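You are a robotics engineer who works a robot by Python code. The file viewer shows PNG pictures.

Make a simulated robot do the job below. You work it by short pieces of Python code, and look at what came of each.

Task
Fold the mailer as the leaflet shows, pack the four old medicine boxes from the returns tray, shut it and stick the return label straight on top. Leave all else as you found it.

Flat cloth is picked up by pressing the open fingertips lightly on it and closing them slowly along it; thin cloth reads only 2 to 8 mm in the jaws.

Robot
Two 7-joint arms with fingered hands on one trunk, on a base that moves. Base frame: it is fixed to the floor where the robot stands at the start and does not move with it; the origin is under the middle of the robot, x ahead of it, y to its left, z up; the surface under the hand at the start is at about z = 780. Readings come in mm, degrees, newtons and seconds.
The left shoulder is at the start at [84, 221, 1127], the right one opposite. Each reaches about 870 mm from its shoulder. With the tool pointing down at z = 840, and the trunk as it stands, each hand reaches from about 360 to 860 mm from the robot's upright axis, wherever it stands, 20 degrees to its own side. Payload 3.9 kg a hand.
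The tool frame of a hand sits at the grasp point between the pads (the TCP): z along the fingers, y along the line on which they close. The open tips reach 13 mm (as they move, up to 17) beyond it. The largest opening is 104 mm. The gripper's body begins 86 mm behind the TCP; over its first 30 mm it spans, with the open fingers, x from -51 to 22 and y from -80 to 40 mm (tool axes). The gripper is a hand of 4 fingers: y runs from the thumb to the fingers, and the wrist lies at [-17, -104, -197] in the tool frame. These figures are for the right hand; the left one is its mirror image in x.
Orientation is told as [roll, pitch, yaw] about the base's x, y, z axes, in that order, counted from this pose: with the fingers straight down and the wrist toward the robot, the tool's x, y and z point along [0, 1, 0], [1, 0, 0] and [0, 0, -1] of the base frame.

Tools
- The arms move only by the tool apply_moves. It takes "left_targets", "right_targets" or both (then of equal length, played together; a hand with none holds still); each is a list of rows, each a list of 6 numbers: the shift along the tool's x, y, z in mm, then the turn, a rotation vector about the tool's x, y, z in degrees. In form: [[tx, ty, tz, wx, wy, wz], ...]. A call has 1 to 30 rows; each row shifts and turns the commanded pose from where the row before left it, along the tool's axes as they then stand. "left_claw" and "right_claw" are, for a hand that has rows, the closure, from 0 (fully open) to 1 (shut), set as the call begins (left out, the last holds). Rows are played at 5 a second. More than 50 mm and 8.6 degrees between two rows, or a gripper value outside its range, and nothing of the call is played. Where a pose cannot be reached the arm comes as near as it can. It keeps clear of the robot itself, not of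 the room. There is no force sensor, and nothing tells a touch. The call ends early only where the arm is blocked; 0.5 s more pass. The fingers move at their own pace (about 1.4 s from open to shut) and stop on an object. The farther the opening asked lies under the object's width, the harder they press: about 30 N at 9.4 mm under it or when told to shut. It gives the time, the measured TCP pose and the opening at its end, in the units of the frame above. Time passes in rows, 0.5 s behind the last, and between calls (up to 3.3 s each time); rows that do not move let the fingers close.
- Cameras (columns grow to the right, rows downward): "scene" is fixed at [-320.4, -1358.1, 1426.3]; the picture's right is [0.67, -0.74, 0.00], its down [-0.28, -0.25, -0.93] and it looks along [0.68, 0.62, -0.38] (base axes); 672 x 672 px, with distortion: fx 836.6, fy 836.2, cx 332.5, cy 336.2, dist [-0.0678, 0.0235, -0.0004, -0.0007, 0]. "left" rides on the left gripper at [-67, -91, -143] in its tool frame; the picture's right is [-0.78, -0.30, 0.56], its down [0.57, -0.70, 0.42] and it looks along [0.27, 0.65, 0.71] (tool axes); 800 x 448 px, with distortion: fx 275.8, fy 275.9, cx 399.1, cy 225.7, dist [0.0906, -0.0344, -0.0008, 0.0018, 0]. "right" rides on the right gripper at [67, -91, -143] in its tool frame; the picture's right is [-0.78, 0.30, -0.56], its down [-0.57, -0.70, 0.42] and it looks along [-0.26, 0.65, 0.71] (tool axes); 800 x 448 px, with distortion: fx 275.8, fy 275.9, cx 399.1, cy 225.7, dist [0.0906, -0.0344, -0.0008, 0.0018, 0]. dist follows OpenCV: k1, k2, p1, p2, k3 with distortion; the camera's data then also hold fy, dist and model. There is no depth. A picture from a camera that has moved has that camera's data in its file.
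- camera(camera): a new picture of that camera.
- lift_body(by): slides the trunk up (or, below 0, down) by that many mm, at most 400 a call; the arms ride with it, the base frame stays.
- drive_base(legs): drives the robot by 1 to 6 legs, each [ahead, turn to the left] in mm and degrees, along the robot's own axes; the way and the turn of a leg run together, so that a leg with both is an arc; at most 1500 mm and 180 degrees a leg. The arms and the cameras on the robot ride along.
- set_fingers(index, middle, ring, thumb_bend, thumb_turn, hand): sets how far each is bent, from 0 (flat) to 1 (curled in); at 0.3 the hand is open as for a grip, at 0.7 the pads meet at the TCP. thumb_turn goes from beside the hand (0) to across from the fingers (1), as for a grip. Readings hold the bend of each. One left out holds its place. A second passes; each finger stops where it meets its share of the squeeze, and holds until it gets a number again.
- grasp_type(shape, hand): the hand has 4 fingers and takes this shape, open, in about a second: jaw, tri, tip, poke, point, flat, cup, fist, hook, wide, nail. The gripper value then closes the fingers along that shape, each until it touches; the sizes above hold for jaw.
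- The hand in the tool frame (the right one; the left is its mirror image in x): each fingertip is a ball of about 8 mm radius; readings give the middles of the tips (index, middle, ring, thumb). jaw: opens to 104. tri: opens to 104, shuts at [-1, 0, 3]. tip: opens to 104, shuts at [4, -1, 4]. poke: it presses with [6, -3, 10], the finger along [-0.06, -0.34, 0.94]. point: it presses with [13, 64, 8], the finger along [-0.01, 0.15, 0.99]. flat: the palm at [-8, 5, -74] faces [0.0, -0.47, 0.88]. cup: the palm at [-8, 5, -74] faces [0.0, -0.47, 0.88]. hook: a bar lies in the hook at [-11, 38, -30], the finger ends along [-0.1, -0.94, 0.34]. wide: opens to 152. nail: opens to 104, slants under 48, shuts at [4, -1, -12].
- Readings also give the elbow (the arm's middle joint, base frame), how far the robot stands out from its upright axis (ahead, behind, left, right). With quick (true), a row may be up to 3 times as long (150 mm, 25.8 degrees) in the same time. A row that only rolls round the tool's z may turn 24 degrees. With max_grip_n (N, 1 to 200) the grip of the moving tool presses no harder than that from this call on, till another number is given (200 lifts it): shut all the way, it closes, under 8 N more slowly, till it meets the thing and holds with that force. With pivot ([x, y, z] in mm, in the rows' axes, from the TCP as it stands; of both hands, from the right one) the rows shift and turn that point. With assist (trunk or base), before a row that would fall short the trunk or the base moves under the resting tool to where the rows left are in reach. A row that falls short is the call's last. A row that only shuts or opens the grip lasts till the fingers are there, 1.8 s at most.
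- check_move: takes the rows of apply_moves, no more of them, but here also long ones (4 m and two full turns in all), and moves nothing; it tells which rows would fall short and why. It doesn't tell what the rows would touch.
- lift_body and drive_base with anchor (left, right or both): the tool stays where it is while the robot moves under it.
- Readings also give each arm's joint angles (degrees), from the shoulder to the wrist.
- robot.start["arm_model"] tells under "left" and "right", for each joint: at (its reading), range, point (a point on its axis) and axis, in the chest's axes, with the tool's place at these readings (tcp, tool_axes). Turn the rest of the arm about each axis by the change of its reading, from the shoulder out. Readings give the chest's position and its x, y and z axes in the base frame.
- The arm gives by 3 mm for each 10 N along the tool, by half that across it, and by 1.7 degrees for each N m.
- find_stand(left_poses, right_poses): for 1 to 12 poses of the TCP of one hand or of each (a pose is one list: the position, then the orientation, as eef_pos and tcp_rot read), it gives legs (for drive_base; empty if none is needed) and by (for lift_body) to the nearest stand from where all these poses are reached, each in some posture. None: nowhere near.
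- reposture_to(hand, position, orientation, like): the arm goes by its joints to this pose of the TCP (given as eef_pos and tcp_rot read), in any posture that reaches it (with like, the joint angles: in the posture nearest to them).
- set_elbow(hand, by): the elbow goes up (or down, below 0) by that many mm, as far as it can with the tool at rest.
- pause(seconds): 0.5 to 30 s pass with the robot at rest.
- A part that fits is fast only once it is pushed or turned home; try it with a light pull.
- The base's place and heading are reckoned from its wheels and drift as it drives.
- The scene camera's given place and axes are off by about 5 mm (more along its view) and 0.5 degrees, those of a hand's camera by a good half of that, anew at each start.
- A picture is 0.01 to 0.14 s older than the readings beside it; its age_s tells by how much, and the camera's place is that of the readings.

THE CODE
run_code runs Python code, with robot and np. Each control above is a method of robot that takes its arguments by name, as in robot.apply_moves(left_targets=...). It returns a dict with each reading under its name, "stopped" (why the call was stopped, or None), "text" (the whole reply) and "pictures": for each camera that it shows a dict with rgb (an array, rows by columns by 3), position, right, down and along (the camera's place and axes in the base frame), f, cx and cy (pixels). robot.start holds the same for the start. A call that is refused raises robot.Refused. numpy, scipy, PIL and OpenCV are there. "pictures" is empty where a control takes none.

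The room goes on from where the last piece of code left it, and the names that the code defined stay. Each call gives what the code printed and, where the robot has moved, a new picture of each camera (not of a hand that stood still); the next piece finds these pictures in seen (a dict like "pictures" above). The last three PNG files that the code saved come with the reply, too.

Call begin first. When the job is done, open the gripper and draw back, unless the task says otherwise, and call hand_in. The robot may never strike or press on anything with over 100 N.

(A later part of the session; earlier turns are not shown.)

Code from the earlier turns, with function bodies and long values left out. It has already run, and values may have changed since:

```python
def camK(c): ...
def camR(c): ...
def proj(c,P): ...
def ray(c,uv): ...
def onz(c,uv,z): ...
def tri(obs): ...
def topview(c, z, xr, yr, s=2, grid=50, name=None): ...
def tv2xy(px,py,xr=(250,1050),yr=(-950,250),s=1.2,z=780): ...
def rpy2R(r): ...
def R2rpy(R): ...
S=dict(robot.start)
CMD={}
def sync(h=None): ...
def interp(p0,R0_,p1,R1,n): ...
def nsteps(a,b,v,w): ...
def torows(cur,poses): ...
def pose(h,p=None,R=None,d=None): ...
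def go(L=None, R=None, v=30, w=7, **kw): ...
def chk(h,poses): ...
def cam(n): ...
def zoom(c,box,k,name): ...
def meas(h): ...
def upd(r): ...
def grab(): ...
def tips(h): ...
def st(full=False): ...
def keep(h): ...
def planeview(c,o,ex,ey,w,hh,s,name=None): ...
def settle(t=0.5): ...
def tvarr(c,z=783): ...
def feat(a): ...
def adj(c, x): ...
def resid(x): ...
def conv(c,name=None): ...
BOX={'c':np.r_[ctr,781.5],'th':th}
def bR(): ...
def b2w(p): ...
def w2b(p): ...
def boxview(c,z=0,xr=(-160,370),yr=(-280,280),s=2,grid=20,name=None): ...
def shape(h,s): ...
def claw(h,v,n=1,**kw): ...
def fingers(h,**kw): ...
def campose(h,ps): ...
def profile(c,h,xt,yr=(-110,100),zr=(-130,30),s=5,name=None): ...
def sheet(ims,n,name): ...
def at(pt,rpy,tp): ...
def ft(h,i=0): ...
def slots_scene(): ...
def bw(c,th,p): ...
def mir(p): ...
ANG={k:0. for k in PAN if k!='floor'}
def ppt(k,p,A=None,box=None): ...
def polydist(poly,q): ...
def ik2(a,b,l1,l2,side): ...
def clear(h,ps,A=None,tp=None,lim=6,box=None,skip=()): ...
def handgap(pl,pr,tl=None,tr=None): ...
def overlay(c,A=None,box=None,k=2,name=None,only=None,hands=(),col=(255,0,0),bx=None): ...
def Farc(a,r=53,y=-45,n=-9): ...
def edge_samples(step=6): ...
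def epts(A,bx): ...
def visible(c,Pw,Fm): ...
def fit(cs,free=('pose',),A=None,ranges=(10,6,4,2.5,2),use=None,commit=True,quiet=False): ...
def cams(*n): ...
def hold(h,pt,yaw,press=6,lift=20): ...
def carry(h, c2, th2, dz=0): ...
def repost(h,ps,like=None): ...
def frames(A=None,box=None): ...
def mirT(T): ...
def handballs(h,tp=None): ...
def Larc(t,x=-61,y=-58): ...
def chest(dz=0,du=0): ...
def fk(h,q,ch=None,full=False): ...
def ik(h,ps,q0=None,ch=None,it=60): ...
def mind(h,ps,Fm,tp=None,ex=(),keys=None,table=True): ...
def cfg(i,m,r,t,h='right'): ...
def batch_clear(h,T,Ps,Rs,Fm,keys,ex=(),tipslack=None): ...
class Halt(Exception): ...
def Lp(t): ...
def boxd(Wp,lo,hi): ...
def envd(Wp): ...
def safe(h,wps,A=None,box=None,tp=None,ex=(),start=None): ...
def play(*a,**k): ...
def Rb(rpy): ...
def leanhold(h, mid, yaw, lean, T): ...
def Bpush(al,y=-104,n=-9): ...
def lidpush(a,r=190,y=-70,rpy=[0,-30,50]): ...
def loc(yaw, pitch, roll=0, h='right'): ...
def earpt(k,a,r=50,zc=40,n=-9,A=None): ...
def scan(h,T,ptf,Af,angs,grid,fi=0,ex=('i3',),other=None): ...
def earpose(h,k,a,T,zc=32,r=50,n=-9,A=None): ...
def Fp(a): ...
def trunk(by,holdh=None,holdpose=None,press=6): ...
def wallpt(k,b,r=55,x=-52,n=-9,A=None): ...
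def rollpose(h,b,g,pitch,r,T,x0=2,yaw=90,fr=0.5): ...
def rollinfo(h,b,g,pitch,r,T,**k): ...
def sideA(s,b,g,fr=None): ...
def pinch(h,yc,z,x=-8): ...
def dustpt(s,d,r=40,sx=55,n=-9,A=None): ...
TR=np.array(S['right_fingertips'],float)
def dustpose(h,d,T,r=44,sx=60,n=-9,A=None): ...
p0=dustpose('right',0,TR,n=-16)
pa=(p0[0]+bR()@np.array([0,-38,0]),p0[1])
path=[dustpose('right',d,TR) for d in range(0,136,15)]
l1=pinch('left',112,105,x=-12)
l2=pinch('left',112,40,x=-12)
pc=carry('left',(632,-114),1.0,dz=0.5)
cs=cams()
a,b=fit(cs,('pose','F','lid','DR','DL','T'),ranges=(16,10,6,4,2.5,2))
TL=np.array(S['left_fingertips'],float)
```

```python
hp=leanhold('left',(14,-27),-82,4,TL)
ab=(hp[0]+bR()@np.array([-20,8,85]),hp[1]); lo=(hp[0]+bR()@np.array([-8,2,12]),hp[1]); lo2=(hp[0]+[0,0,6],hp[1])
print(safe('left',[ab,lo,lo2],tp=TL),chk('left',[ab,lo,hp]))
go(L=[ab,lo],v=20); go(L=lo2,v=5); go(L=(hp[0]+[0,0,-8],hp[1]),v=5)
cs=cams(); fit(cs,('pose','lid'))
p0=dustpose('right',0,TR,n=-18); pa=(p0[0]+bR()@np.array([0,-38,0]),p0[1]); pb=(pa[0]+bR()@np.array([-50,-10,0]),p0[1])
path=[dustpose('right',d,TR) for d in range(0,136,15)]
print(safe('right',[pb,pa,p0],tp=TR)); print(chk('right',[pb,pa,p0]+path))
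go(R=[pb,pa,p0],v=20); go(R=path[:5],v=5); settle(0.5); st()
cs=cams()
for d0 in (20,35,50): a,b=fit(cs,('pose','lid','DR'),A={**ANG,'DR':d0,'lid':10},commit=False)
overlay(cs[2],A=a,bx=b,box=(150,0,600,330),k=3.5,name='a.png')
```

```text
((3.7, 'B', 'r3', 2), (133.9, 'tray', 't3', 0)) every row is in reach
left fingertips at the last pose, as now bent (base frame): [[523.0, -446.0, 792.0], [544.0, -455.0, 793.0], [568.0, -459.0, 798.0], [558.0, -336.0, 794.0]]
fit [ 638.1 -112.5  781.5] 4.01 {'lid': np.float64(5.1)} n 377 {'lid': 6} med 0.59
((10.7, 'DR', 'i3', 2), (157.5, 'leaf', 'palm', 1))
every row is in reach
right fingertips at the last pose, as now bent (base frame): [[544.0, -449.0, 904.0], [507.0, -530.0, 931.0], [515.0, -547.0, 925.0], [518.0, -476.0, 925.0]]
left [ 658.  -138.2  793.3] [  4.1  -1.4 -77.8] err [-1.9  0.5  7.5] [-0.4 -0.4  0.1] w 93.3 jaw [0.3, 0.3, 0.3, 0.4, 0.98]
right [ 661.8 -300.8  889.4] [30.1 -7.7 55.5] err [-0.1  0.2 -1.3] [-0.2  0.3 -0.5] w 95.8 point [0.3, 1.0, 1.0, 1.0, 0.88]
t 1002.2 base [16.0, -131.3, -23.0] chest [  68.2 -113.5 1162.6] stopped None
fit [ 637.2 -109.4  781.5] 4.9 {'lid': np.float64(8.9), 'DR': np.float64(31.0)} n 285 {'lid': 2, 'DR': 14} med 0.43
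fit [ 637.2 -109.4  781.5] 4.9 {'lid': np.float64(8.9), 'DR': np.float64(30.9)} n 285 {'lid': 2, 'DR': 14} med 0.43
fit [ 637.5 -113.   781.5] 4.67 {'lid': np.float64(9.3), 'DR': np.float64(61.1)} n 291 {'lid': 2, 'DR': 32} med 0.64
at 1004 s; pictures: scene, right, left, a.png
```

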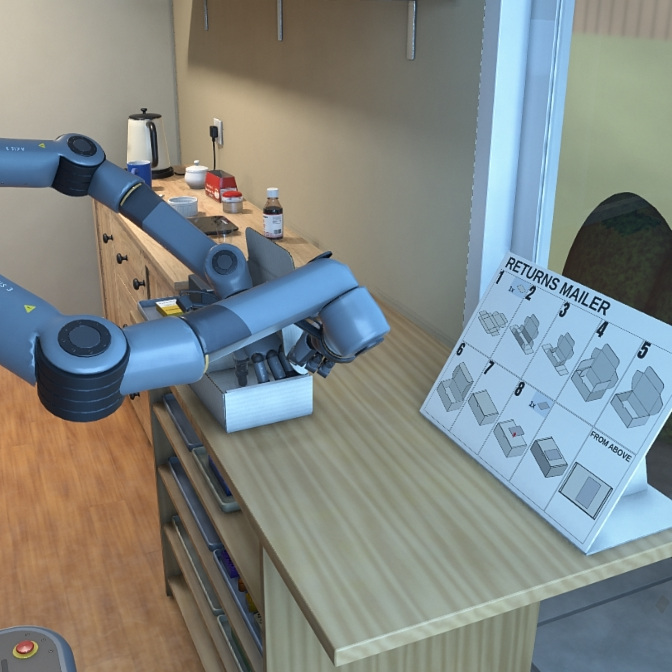

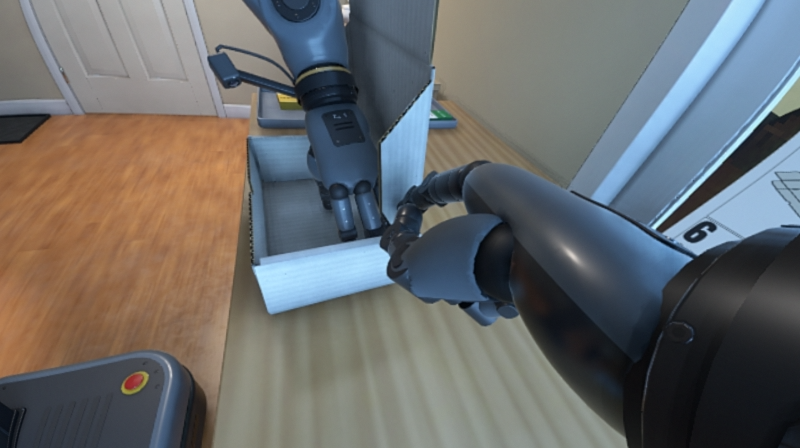

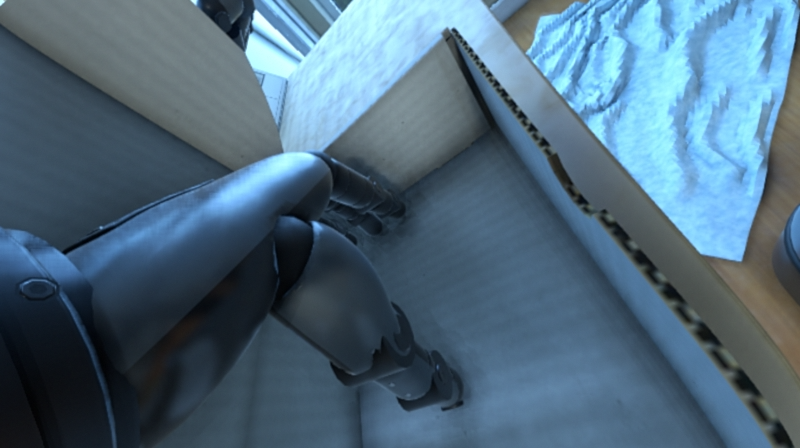

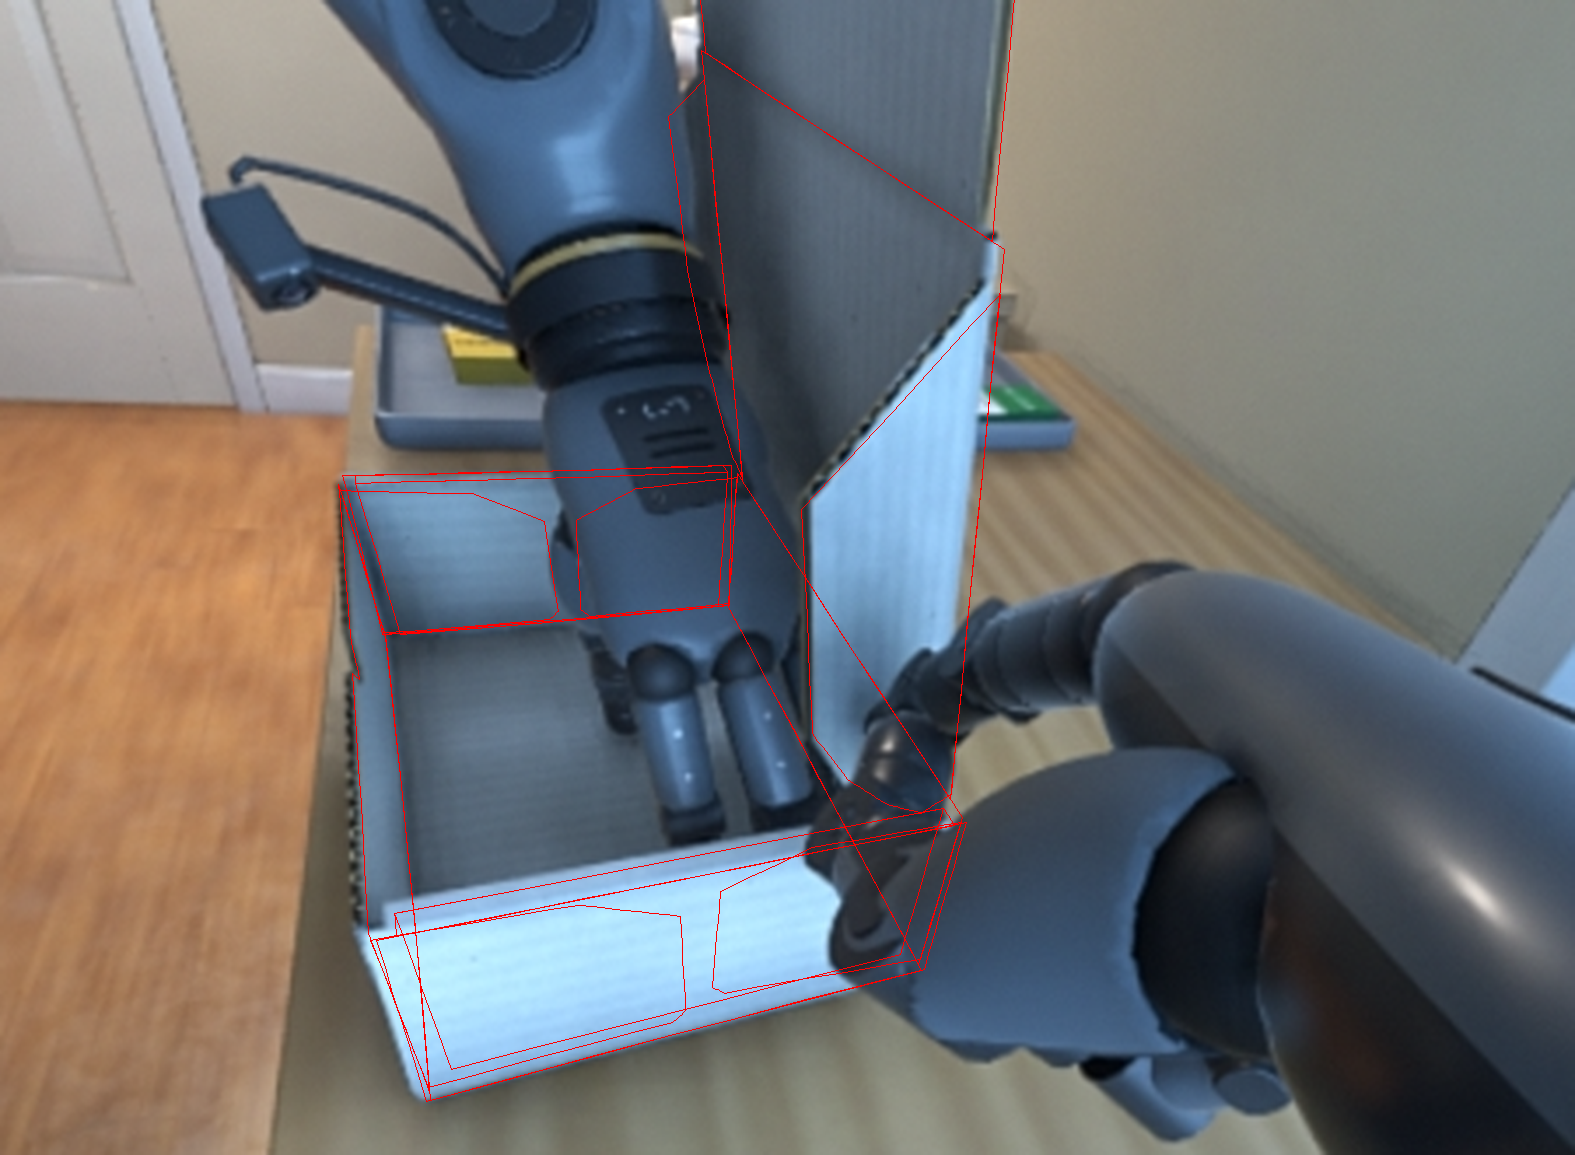

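```python
go(R=path[5:9]+[dustpose('right',127,TR,r=42)],v=5); settle(0.5); st()
cs=cams()
for d0 in (105,118,130): a,b=fit(cs,('lid','DR'),A={**ANG,'DR':d0,'lid':0},commit=False)
overlay(cs[2],A=a,bx=b,box=(150,0,600,330),k=3.5,name='a.png',only=('lid','DR','T')); overlay(cs[1],A=a,bx=b,k=2,name='b.png',only=('lid','DR','T'))
print(w2b(tips('right')[0]))
```

```text
left [ 658.2 -137.8  793.2] [  4.1  -1.3 -77.9] err [-1.7  0.9  7.4] [-0.3 -0.3 -0. ] w 92.4 jaw [0.3, 0.3, 0.3, 0.4, 0.98]
right [ 653.5 -253.3  889.8] [30.  -7.9 56. ] err [ 0.3  0.4 -0.6] [-0.1  0.1 -0. ] w 95.8 point [0.3, 1.0, 1.0, 1.0, 0.88]
t 1010.7 base [16.0, -131.3, -23.0] chest [  68.5 -114.2 1163.6] stopped None
fit [ 638.1 -112.5  781.5] 4.01 {'lid': np.float64(2.8), 'DR': np.float64(113.7)} n 310 {'lid': 5, 'DR': 24} med 0.8
fit [ 638.1 -112.5  781.5] 4.01 {'lid': np.float64(2.6), 'DR': np.float64(124.7)} n 303 {'lid': 5, 'DR': 16} med 0.75
fit [ 638.1 -112.5  781.5] 4.01 {'lid': np.float64(2.6), 'DR': np.float64(124.6)} n 303 {'lid': 5, 'DR': 16} med 0.75
[ 34.3 -86.6 124.4]
at 1013 s; pictures: scene, right, a.png, b.png
```

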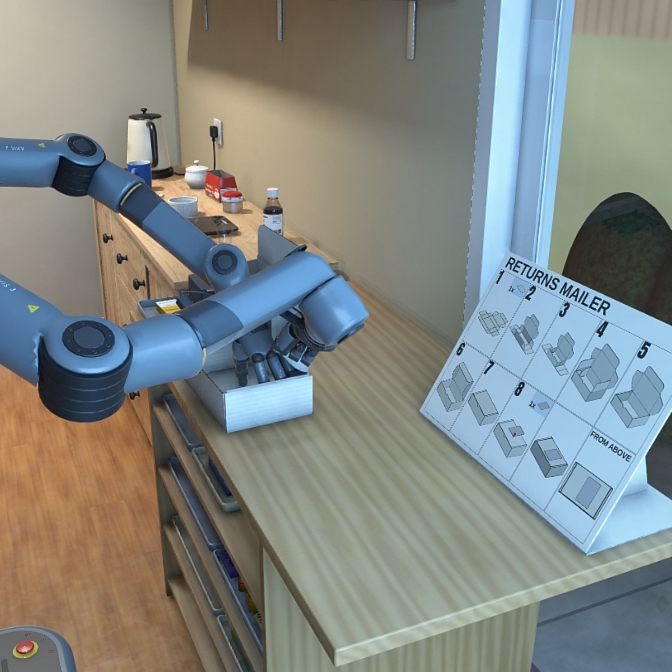

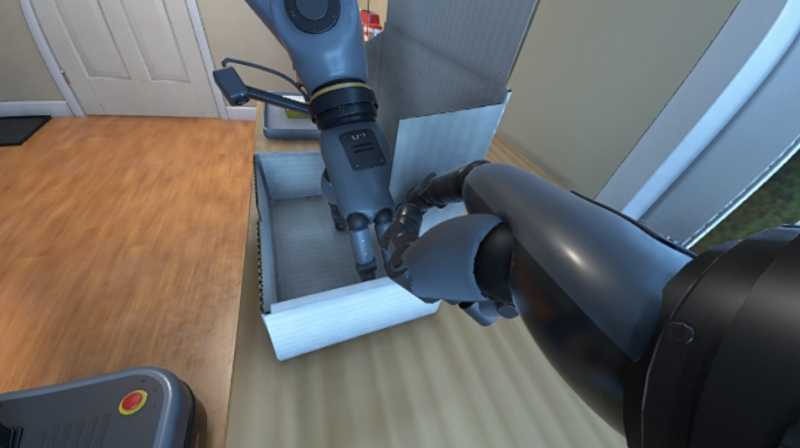

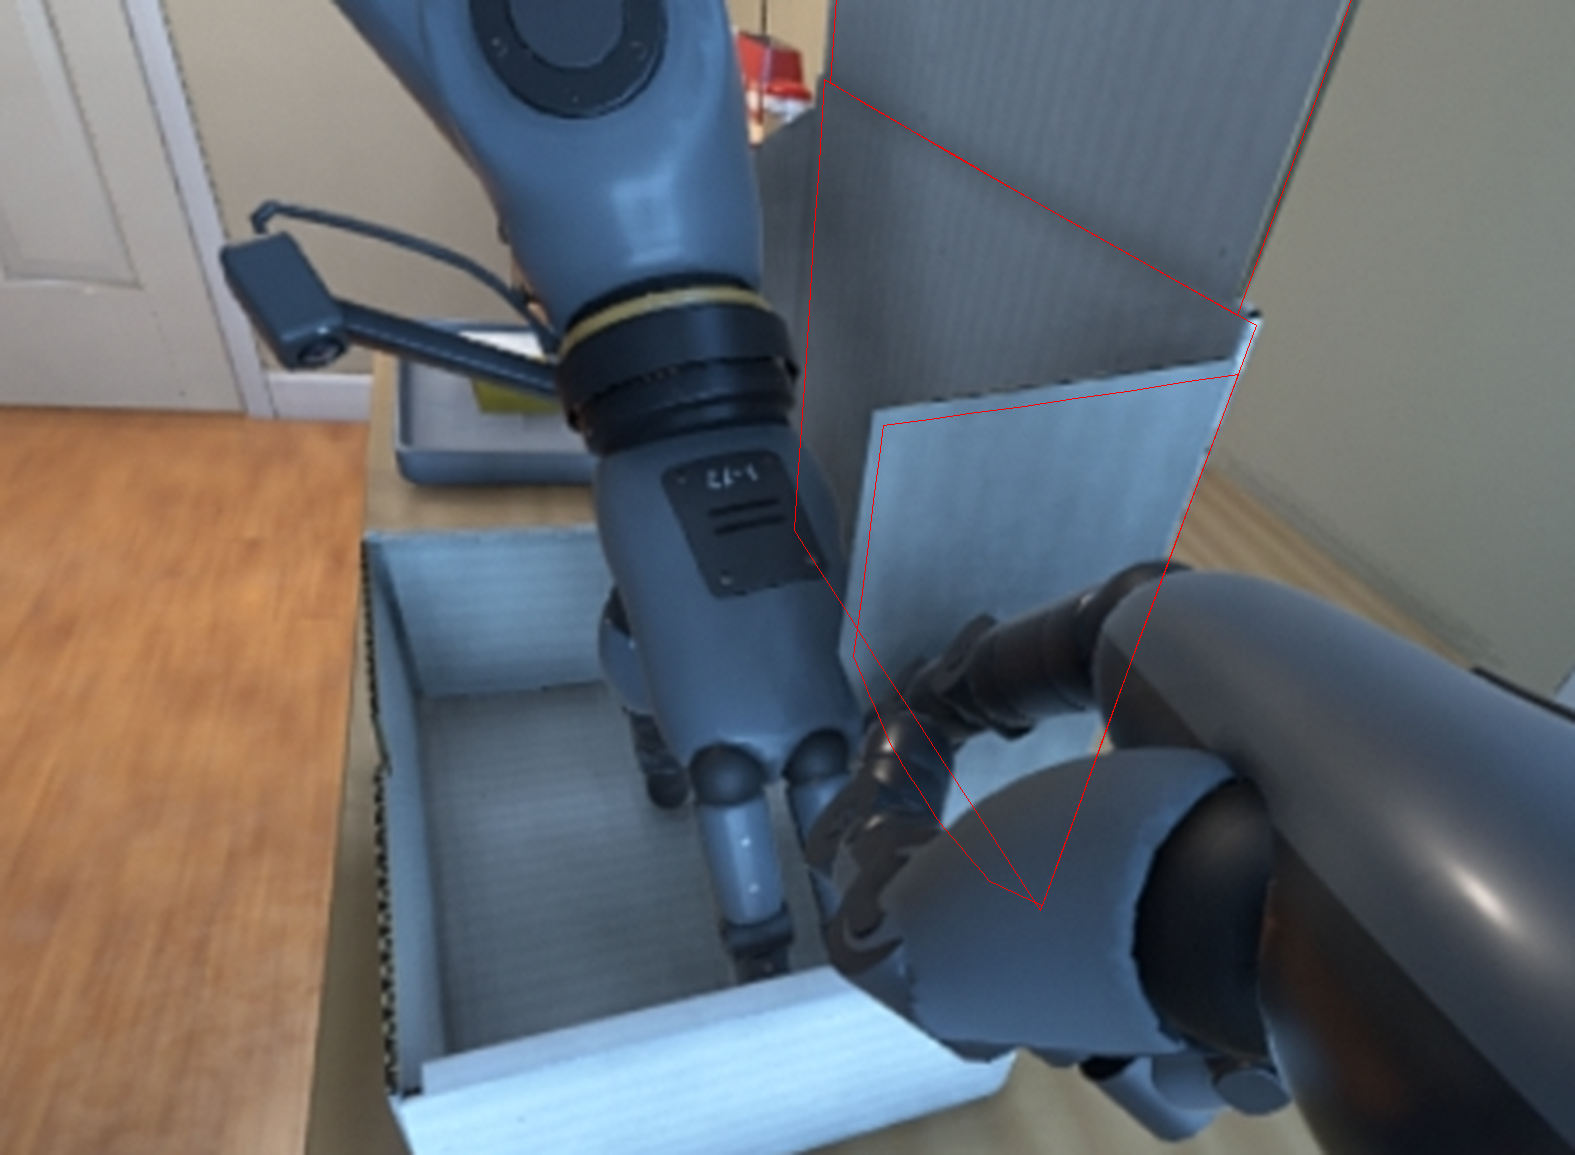

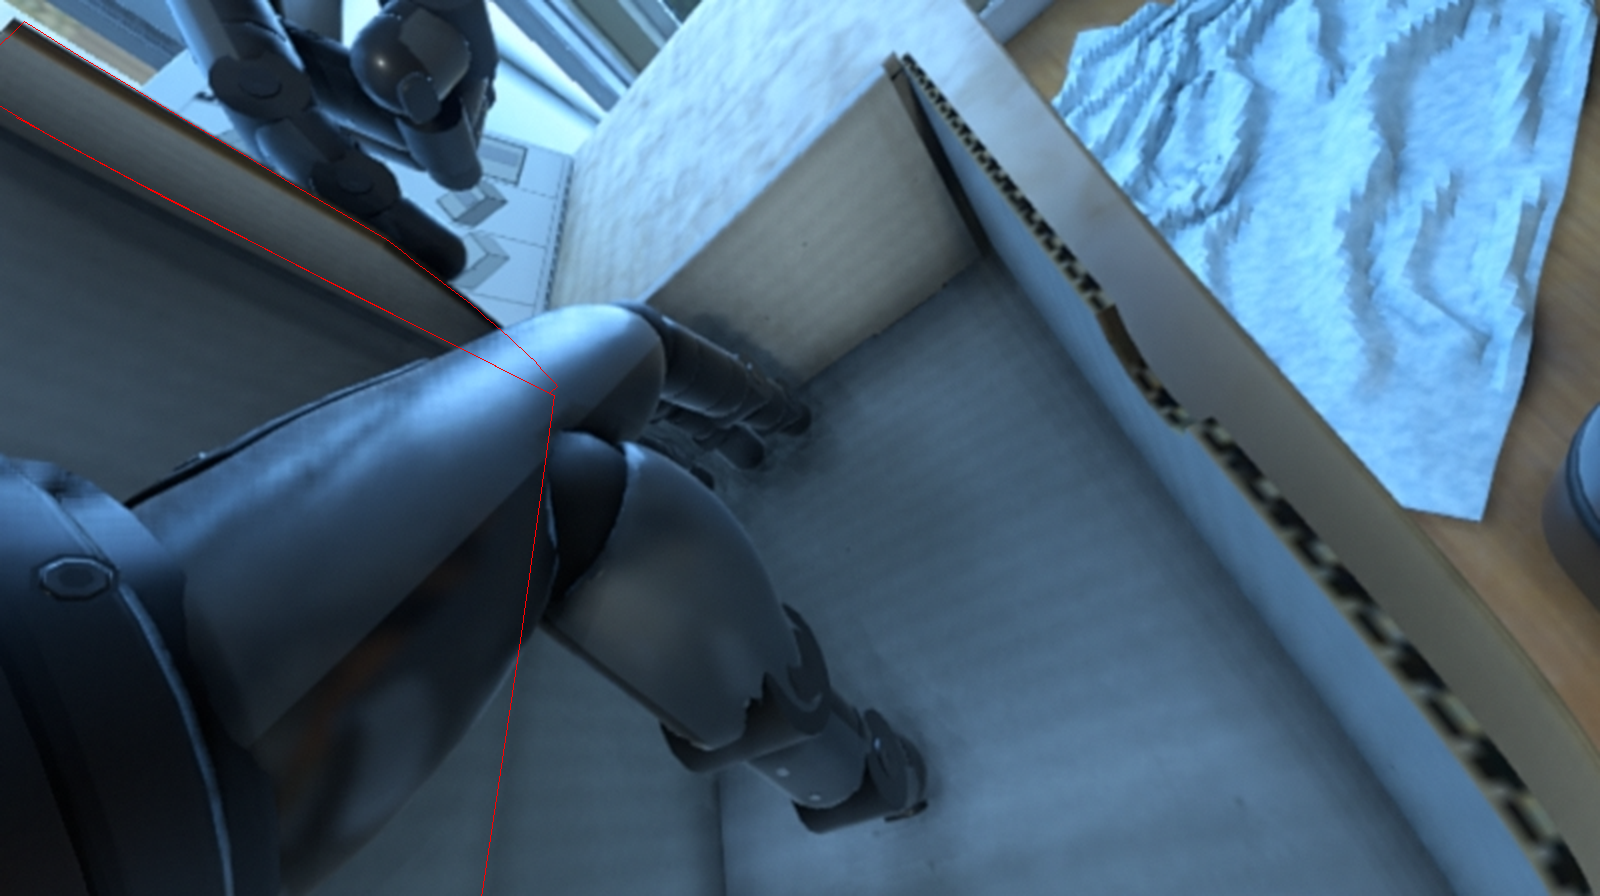

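```python
settle(2)
go(R=[dustpose('right',d,TR) for d in (110,95,80)],v=6); go(R=pose('right',d=bR()@np.array([-15,-35,0])),v=12); settle(0.5)
cs=cams()
for d0 in (85,95,105): a,b=fit(cs,('lid','DR'),A={**ANG,'DR':d0,'lid':3},commit=False)
a,b=fit(cs,('lid','DR'),A={**ANG,'DR':95,'lid':3},commit=False)
overlay(cs[2],A=a,bx=b,box=(150,0,600,330),k=3.5,name='a.png',only=('lid','DR','T')); overlay(cs[1],A=a,bx=b,k=2,name='b.png',only=('lid','DR','T'))
```

```text
fit [ 638.1 -112.5  781.5] 4.01 {'lid': np.float64(3.3), 'DR': np.float64(95.9)} n 302 {'lid': 5, 'DR': 27} med 0.8
fit [ 638.1 -112.5  781.5] 4.01 {'lid': np.float64(3.3), 'DR': np.float64(95.9)} n 302 {'lid': 5, 'DR': 27} med 0.8
fit [ 638.1 -112.5  781.5] 4.01 {'lid': np.float64(3.3), 'DR': np.float64(95.9)} n 301 {'lid': 5, 'DR': 27} med 0.8
fit [ 638.1 -112.5  781.5] 4.01 {'lid': np.float64(3.3), 'DR': np.float64(95.9)} n 302 {'lid': 5, 'DR': 27} med 0.8
at 1024 s; pictures: scene, right, a.png, b.png
```

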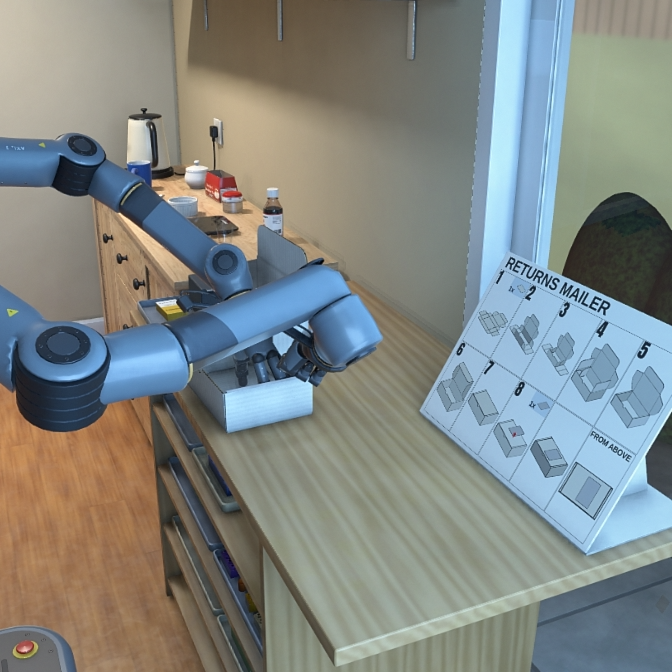

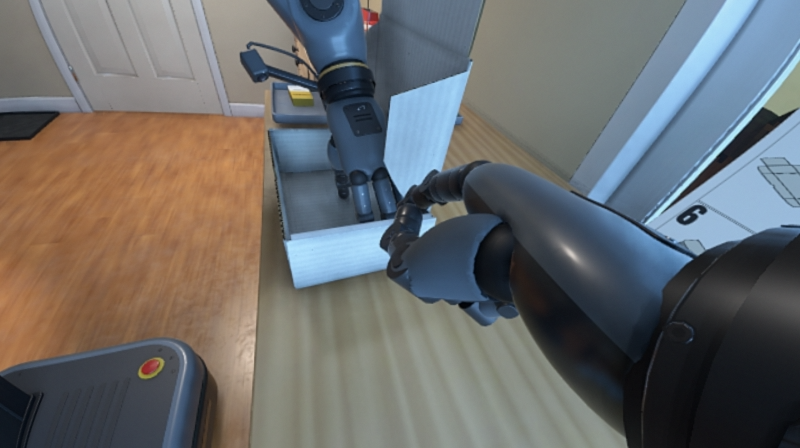

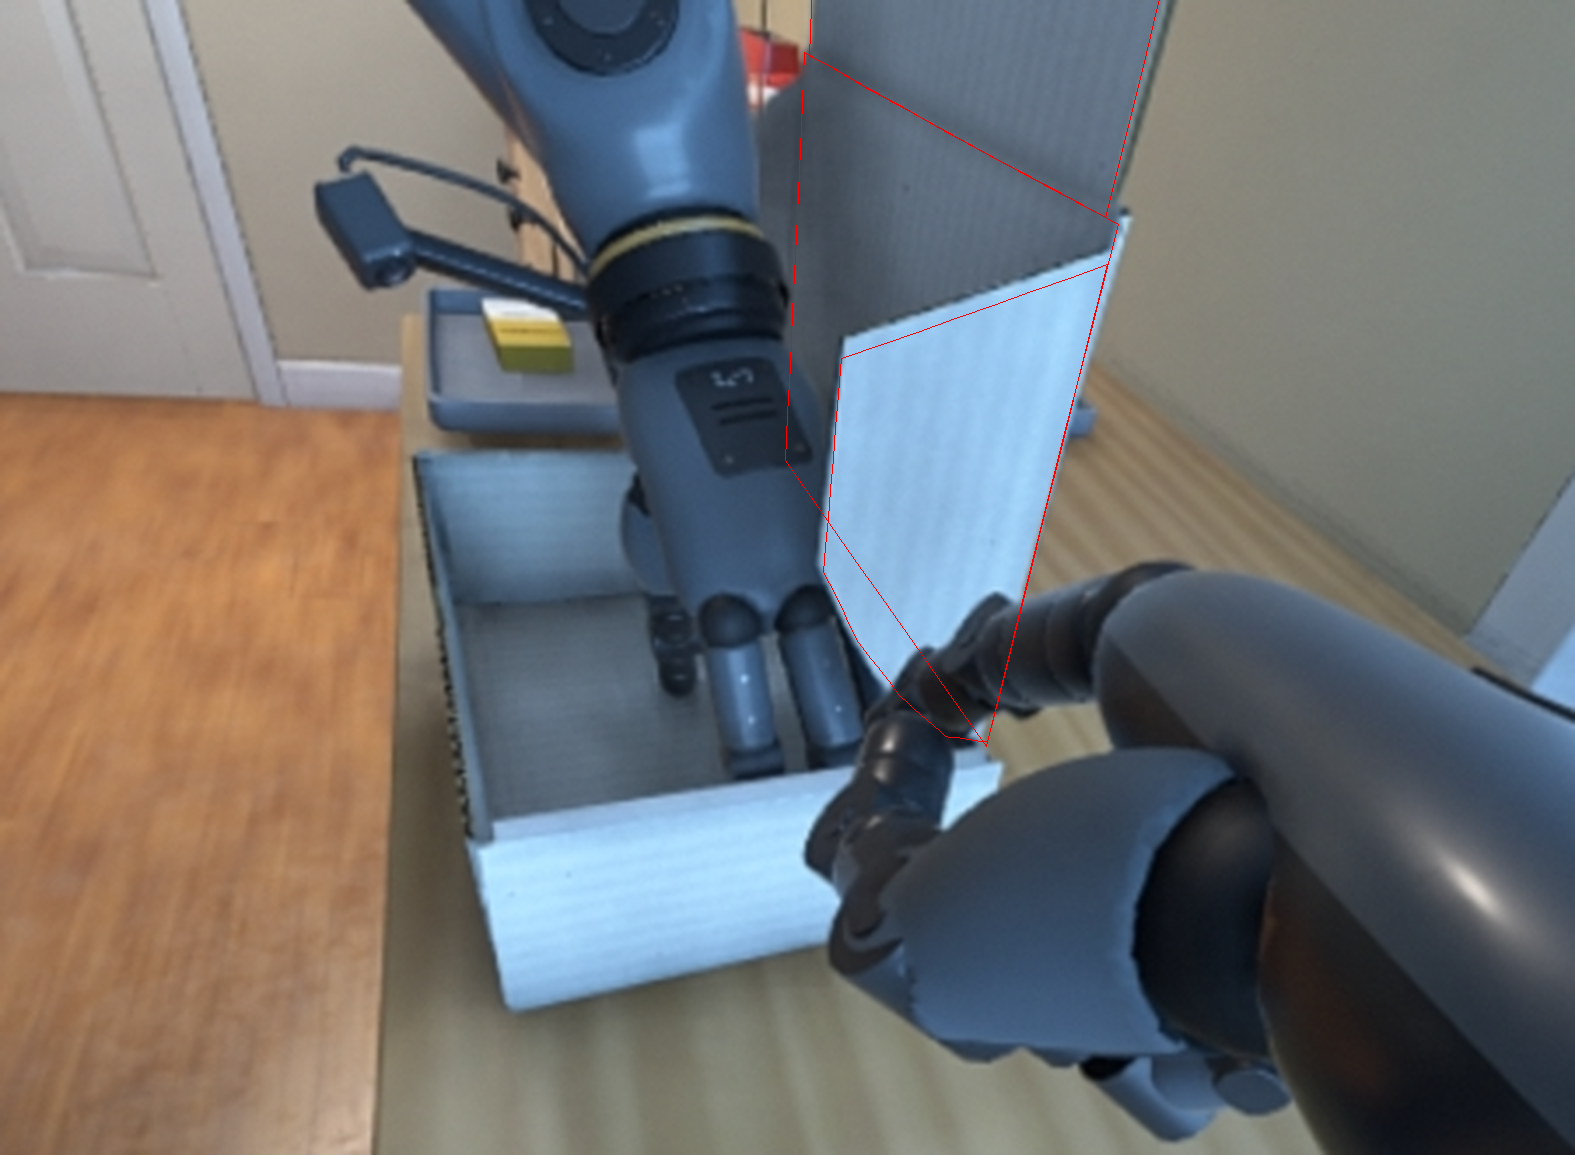

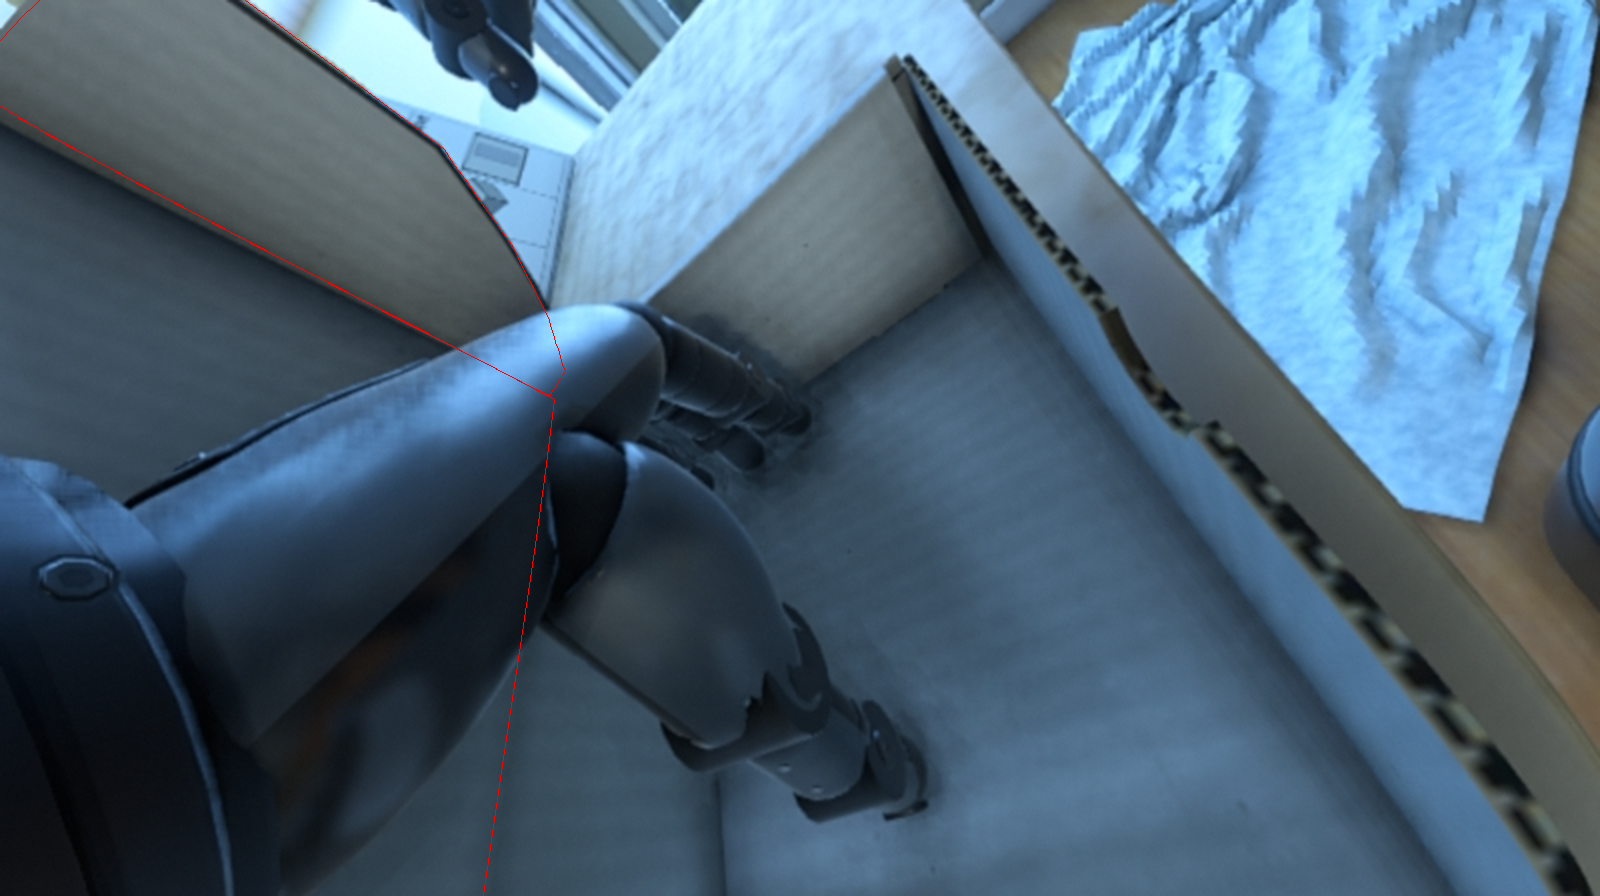

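```python
ANG.update(a)
go(R=(np.array([540,-400,930.]),rpy2R([5,-10,60])),v=25); shape('right','jaw'); claw('right',0.0,n=2)
e1=(hp[0]+bR()@np.array([-6,3,12]),hp[1]); e2=(hp[0]+bR()@np.array([-25,22,30]),hp[1]); e3=(hp[0]+bR()@np.array([-25,22,95]),hp[1])
e4=(b2w([-20,215,135]),loc(60,-10,10,'left'))
print(safe('left',[e2,e3,e4],tp=TL,start=e1),chk('left',[e1,e2,e3,e4]))
go(L=(hp[0]+[0,0,6],hp[1]),v=7); go(L=[e1,e2,e3,e4],v=20)
shape('left','point'); settle(0.8)
TL=np.array(S['left_fingertips'],float); TR=np.array(S['right_fingertips'],float); print(TL,TR)
cs=cams(); fit(cs,('pose','lid','DR')); st(True)
for yaw in (60,68,75):
 for x in (4,10):
  for lean in (-4,-8):
    hp=leanhold('right',(x,30),yaw,lean,TR)
    print(yaw,x,lean,[w2b(hp[0]+hp[1]@TR[i]).round(0).tolist() for i in (0,1,3)],{k:v for k,v in clear('right',hp,{**ANG,'DL':130},tp=TR,lim=22).items() if k in('B','lid','T','DL','DR','IL','floor')})
```

```text
((13.8, 'B', 'r3', 0), (88.2, 'tray', 't3', 2)) every row is in reach
left fingertips at the last pose, as now bent (base frame): [[589.0, -212.0, 928.0], [611.0, -210.0, 923.0], [635.0, -205.0, 922.0], [580.0, -98.0, 908.0]]
[[-12.4  59.4   3.7]
 [ 10.6  -6.6 -55.1]
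 [ 30.3 -10.1 -60.8]
 [-18.   30.2 -25.9]] [[ 12.6  59.1   2.2]
 [-10.9  60.2   4.2]
 [-35.5  58.8   0.1]
 [  1.  -60.7   0.8]]
fit [ 638.6 -111.3  781.5] 4.02 {'lid': np.float64(3.1), 'DR': np.float64(95.1)} n 609 {'lid': 11, 'DR': 71} med 0.69
left [604.2  99.2 918.6] [ -9.7  -9.8 -56.1] err [ 1.1 -1.4  2.1] [ 0.3 -0.1 -0.1] w 0.0 point [0.29, 1.0, 1.0, 0.99, 0.87]
   joints [73.3, 86.6, -97.4, 98.7, -24.9, 36.9, 108.3] elbow [ 272.8  372.  1209.2] 
   tips [[626.3, 43.3, 927.2], [611.9, 123.0, 969.2], [626.7, 137.6, 970.9], [607.0, 71.1, 951.9]]
right [ 541.6 -399.5  928.8] [ 5.2 -9.8 59.9] err [ 1.6  0.5 -1.2] [-0.1  0.3 -0.1] w 94.1 jaw [0.31, 0.3, 0.3, 0.36, 0.97]
   joints [-3.3, 96.6, -3.0, 118.8, 129.7, -47.0, -47.1] elbow [ 172.8 -623.7 1185.1] 
   tips [[559.9, -342.6, 937.8], [580.9, -352.7, 934.0], [601.6, -366.6, 935.5], [510.8, -450.6, 917.8]]
t 1041.3 base [16.0, -131.3, -23.0] chest [  69.7 -114.9 1157.9] stopped None
60 4 -4 [[29.0, 85.0, 9.0], [50.0, 74.0, 9.0], [-21.0, -25.0, 10.0]] {'floor': ('m3', 0.6), 'B': ('r3', -4.1), 'lid': ('r1', 5.6), 'DL': ('m1', 19.4), 'IL': ('i3', 16.3), 'DR': ('wrist', 20.1)}
60 4 -8 [[29.0, 85.0, 9.0], [50.0, 74.0, 10.0], [-21.0, -25.0, 10.0]] {'floor': ('i3', 1.0), 'B': ('r3', -3.7), 'lid': ('r1', 7.1), 'DL': ('m1', 19.3), 'IL': ('i3', 16.4)}
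60 10 -4 [[35.0, 85.0, 9.0], [56.0, 74.0, 9.0], [-15.0, -25.0, 10.0]] {'floor': ('m3', 0.6), 'B': ('r2', -9.5), 'lid': ('r1', -0.0), 'DL': ('m1', 17.6), 'IL': ('i3', 16.3), 'DR': ('wrist', 15.6)}
60 10 -8 [[35.0, 85.0, 9.0], [56.0, 74.0, 10.0], [-15.0, -25.0, 10.0]] {'floor': ('i3', 1.0), 'B': ('r3', -9.2), 'lid': ('r1', 1.7), 'DL': ('m1', 16.8), 'IL': ('i3', 16.4)}
68 4 -4 [[21.0, 88.0, 9.0], [43.0, 80.0, 9.0], [-13.0, -28.0, 10.0]] {'floor': ('m3', 0.6), 'B': ('r3', 0.8), 'lid': ('r1', 9.3), 'DL': ('m1', 19.1), 'IL': ('i3', 13.4), 'DR': ('wrist', 7.4)}
68 4 -8 [[21.0, 88.0, 9.0], [44.0, 80.0, 10.0], [-13.0, -28.0, 10.0]] {'floor': ('i3', 1.0), 'B': ('r3', 1.2), 'lid': ('r1', 11.2), 'DL': ('m1', 20.3), 'IL': ('i3', 13.4), 'DR': ('wrist', 19.3)}
68 10 -4 [[27.0, 88.0, 9.0], [49.0, 80.0, 9.0], [-7.0, -28.0, 10.0]] {'floor': ('m3', 0.6), 'B': ('r3', -5.2), 'lid': ('r1', 3.5), 'DL': ('m1', 16.2), 'IL': ('i3', 13.4), 'DR': ('wrist', 3.2)}
68 10 -8 [[27.0, 88.0, 9.0], [50.0, 80.0, 10.0], [-7.0, -28.0, 10.0]] {'floor': ('i3', 1.0), 'B': ('r3', -4.8), 'lid': ('r1', 5.6), 'DL': ('m1', 16.7), 'IL': ('i3', 13.4), 'DR': ('wrist', 14.7)}
75 4 -4 [[14.0, 89.0, 9.0], [37.0, 84.0, 9.0], [-6.0, -29.0, 10.0]] {'floor': ('m3', 0.6), 'B': ('r3', 6.0), 'lid': ('r1', 13.4), 'DL': ('r1', 18.5), 'IL': ('m2', 10.2), 'DR': ('wrist', -2.5)}
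75 4 -8 [[14.0, 89.0, 9.0], [37.0, 84.0, 10.0], [-6.0, -29.0, 10.0]] {'floor': ('i3', 1.0), 'B': ('r3', 6.5), 'lid': ('r1', 15.7), 'DL': ('r1', 17.0), 'IL': ('m2', 10.1), 'DR': ('wrist', 7.9)}
75 10 -4 [[20.0, 89.0, 9.0], [43.0, 84.0, 9.0], [-0.0, -29.0, 10.0]] {'floor': ('m3', 0.6), 'B': ('r3', 0.0), 'lid': ('r1', 7.6), 'DL': ('m1', 16.7), 'IL': ('m2', 10.2), 'DR': ('wrist', -6.0)}
75 10 -8 [[20.0, 89.0, 9.0], [43.0, 84.0, 10.0], [-0.0, -29.0, 10.0]] {'floor': ('i3', 1.0), 'B': ('r3', 0.5), 'lid': ('r1', 10.0), 'DL': ('r1', 16.4), 'IL': ('m2', 10.1), 'DR': ('wrist', 3.6)}
at 1043 s; pictures: scene, right, left
```

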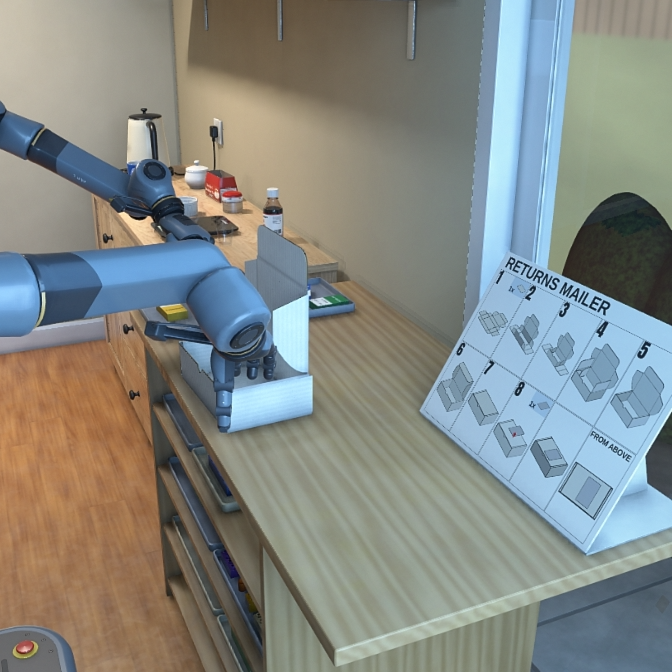

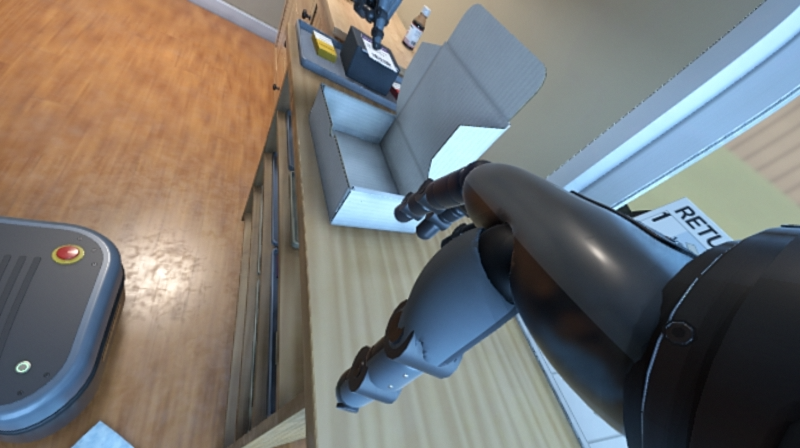

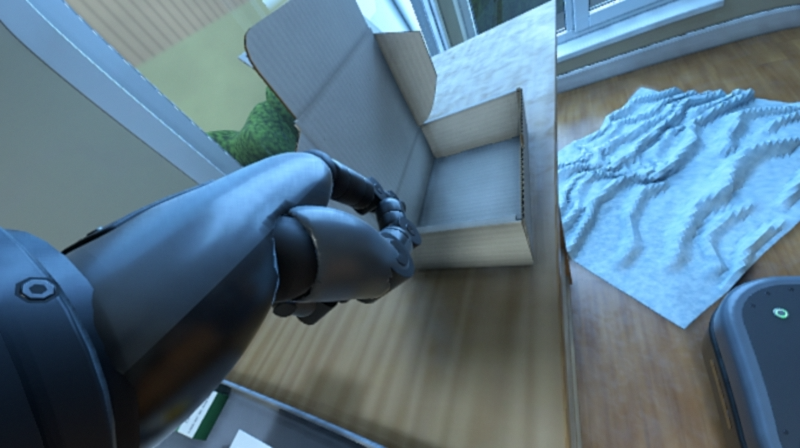

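```python
hp=leanhold('right',(4,31),71,-6,TR)
ab0=(hp[0]+bR()@np.array([-45,-60,110]),hp[1]); ab=(hp[0]+bR()@np.array([-25,-8,85]),hp[1]); lo=(hp[0]+bR()@np.array([-8,-2,12]),hp[1]); lo2=(hp[0]+[0,0,6],hp[1])
print(safe('right',[ab0,ab,lo,lo2],tp=TR),safe('right',[ab0,ab,lo],tp=TR),chk('right',[ab0,ab,lo,hp]),handgap(CMD['left'],ab))
p0=dustpose('left',0,TL,n=-18); pa=(p0[0]+bR()@np.array([0,38,0]),p0[1]); pb=(pa[0]+bR()@np.array([-50,10,0]),p0[1])
path=[dustpose('left',d,TL) for d in range(0,136,15)]
print(safe('left',[pb,pa,p0],tp=TL),[handgap(p,hp,TL,TR)[0] for p in path]); print(chk('left',[pb,pa,p0]+path))
```

```text
((3.3, 'B', 'r3', 3), (186.0, 'tray', 'm2', 3)) ((11.5, 'B', 'r3', 2), (188.6, 'tray', 'm2', 2)) every row is in reach
right fingertips at the last pose, as now bent (base frame): [[587.0, -283.0, 789.0], [606.0, -297.0, 790.0], [623.0, -313.0, 796.0], [521.0, -382.0, 790.0]] (60.7, 'i3', 'm1')
((9.2, 'DL', 'i3', 2), (43.0, 'disp', 'r2', 0)) [89.6, 85.3, 80.0, 73.7, 66.5, 58.5, 49.7, 40.9, 32.7, 26.8]
every row is in reach
left fingertips at the last pose, as now bent (base frame): [[601.0, -298.0, 909.0], [626.0, -215.0, 940.0], [643.0, -207.0, 934.0], [599.0, -264.0, 933.0]]
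at 1046 s; pictures: scene
```

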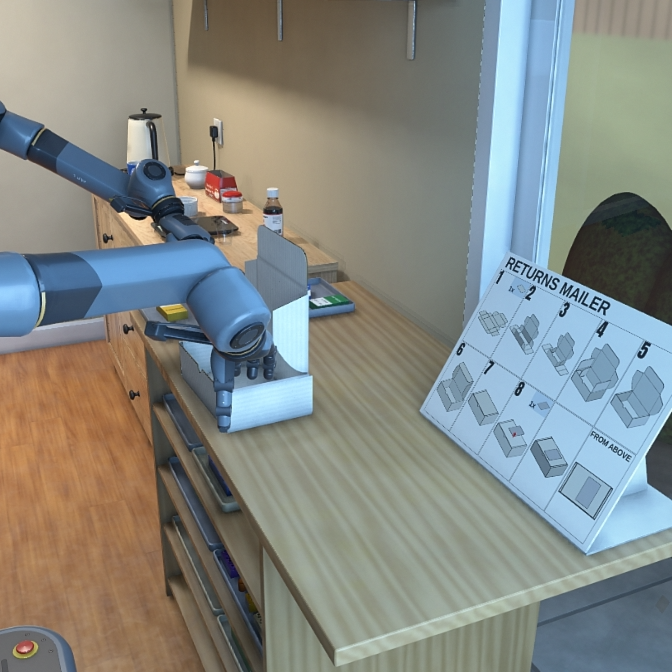

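```python
go(L=pb,v=20)
go(R=[ab0,ab,lo],v=20); go(R=lo2,v=5); go(R=(hp[0]+[0,0,-8],hp[1]),v=5)
go(L=[pa,p0],v=15); go(L=path[:5],v=5); settle(0.5); st()
cs=cams()
for d0 in (35,50,60): a,b=fit(cs,('pose','lid','DL'),A={**ANG,'DL':d0,'lid':10},commit=False)
overlay(cs[1],A=a,bx=b,box=(200,0,650,330),k=3.5,name='a.png',only=('lid','DL','DR','T','F','SL'))
```

```text
left [642.3  79.1 898.4] [-29.7  -8.1 -47.5] err [1.4 1.2 2.3] [ 0.1 -0.3  0.5] w 95.9 point [0.29, 1.0, 1.0, 0.99, 0.87]
right [648.1 -79.6 793.6] [-6.2 -1.1 75.1] err [1.1 1.5 8.4] [ 0.2 -0.4  0.1] w 91.0 jaw [0.31, 0.3, 0.3, 0.39, 0.98]
t 1067.2 base [16.0, -131.3, -23.0] chest [  67.4 -113.3 1158.6] stopped None
fit [ 637.6 -116.7  781.5] 4.46 {'lid': np.float64(8.9), 'DL': np.float64(32.7)} n 293 {'lid': 2, 'DL': 8} med 0.51
fit [ 637.6 -116.8  781.5] 4.47 {'lid': np.float64(8.9), 'DL': np.float64(42.8)} n 298 {'lid': 2, 'DL': 13} med 0.52
fit [ 637.6 -116.8  781.5] 4.47 {'lid': np.float64(9.0), 'DL': np.float64(58.3)} n 303 {'lid': 2, 'DL': 15} med 0.58
at 1069 s; pictures: scene, right, left, a.png
```

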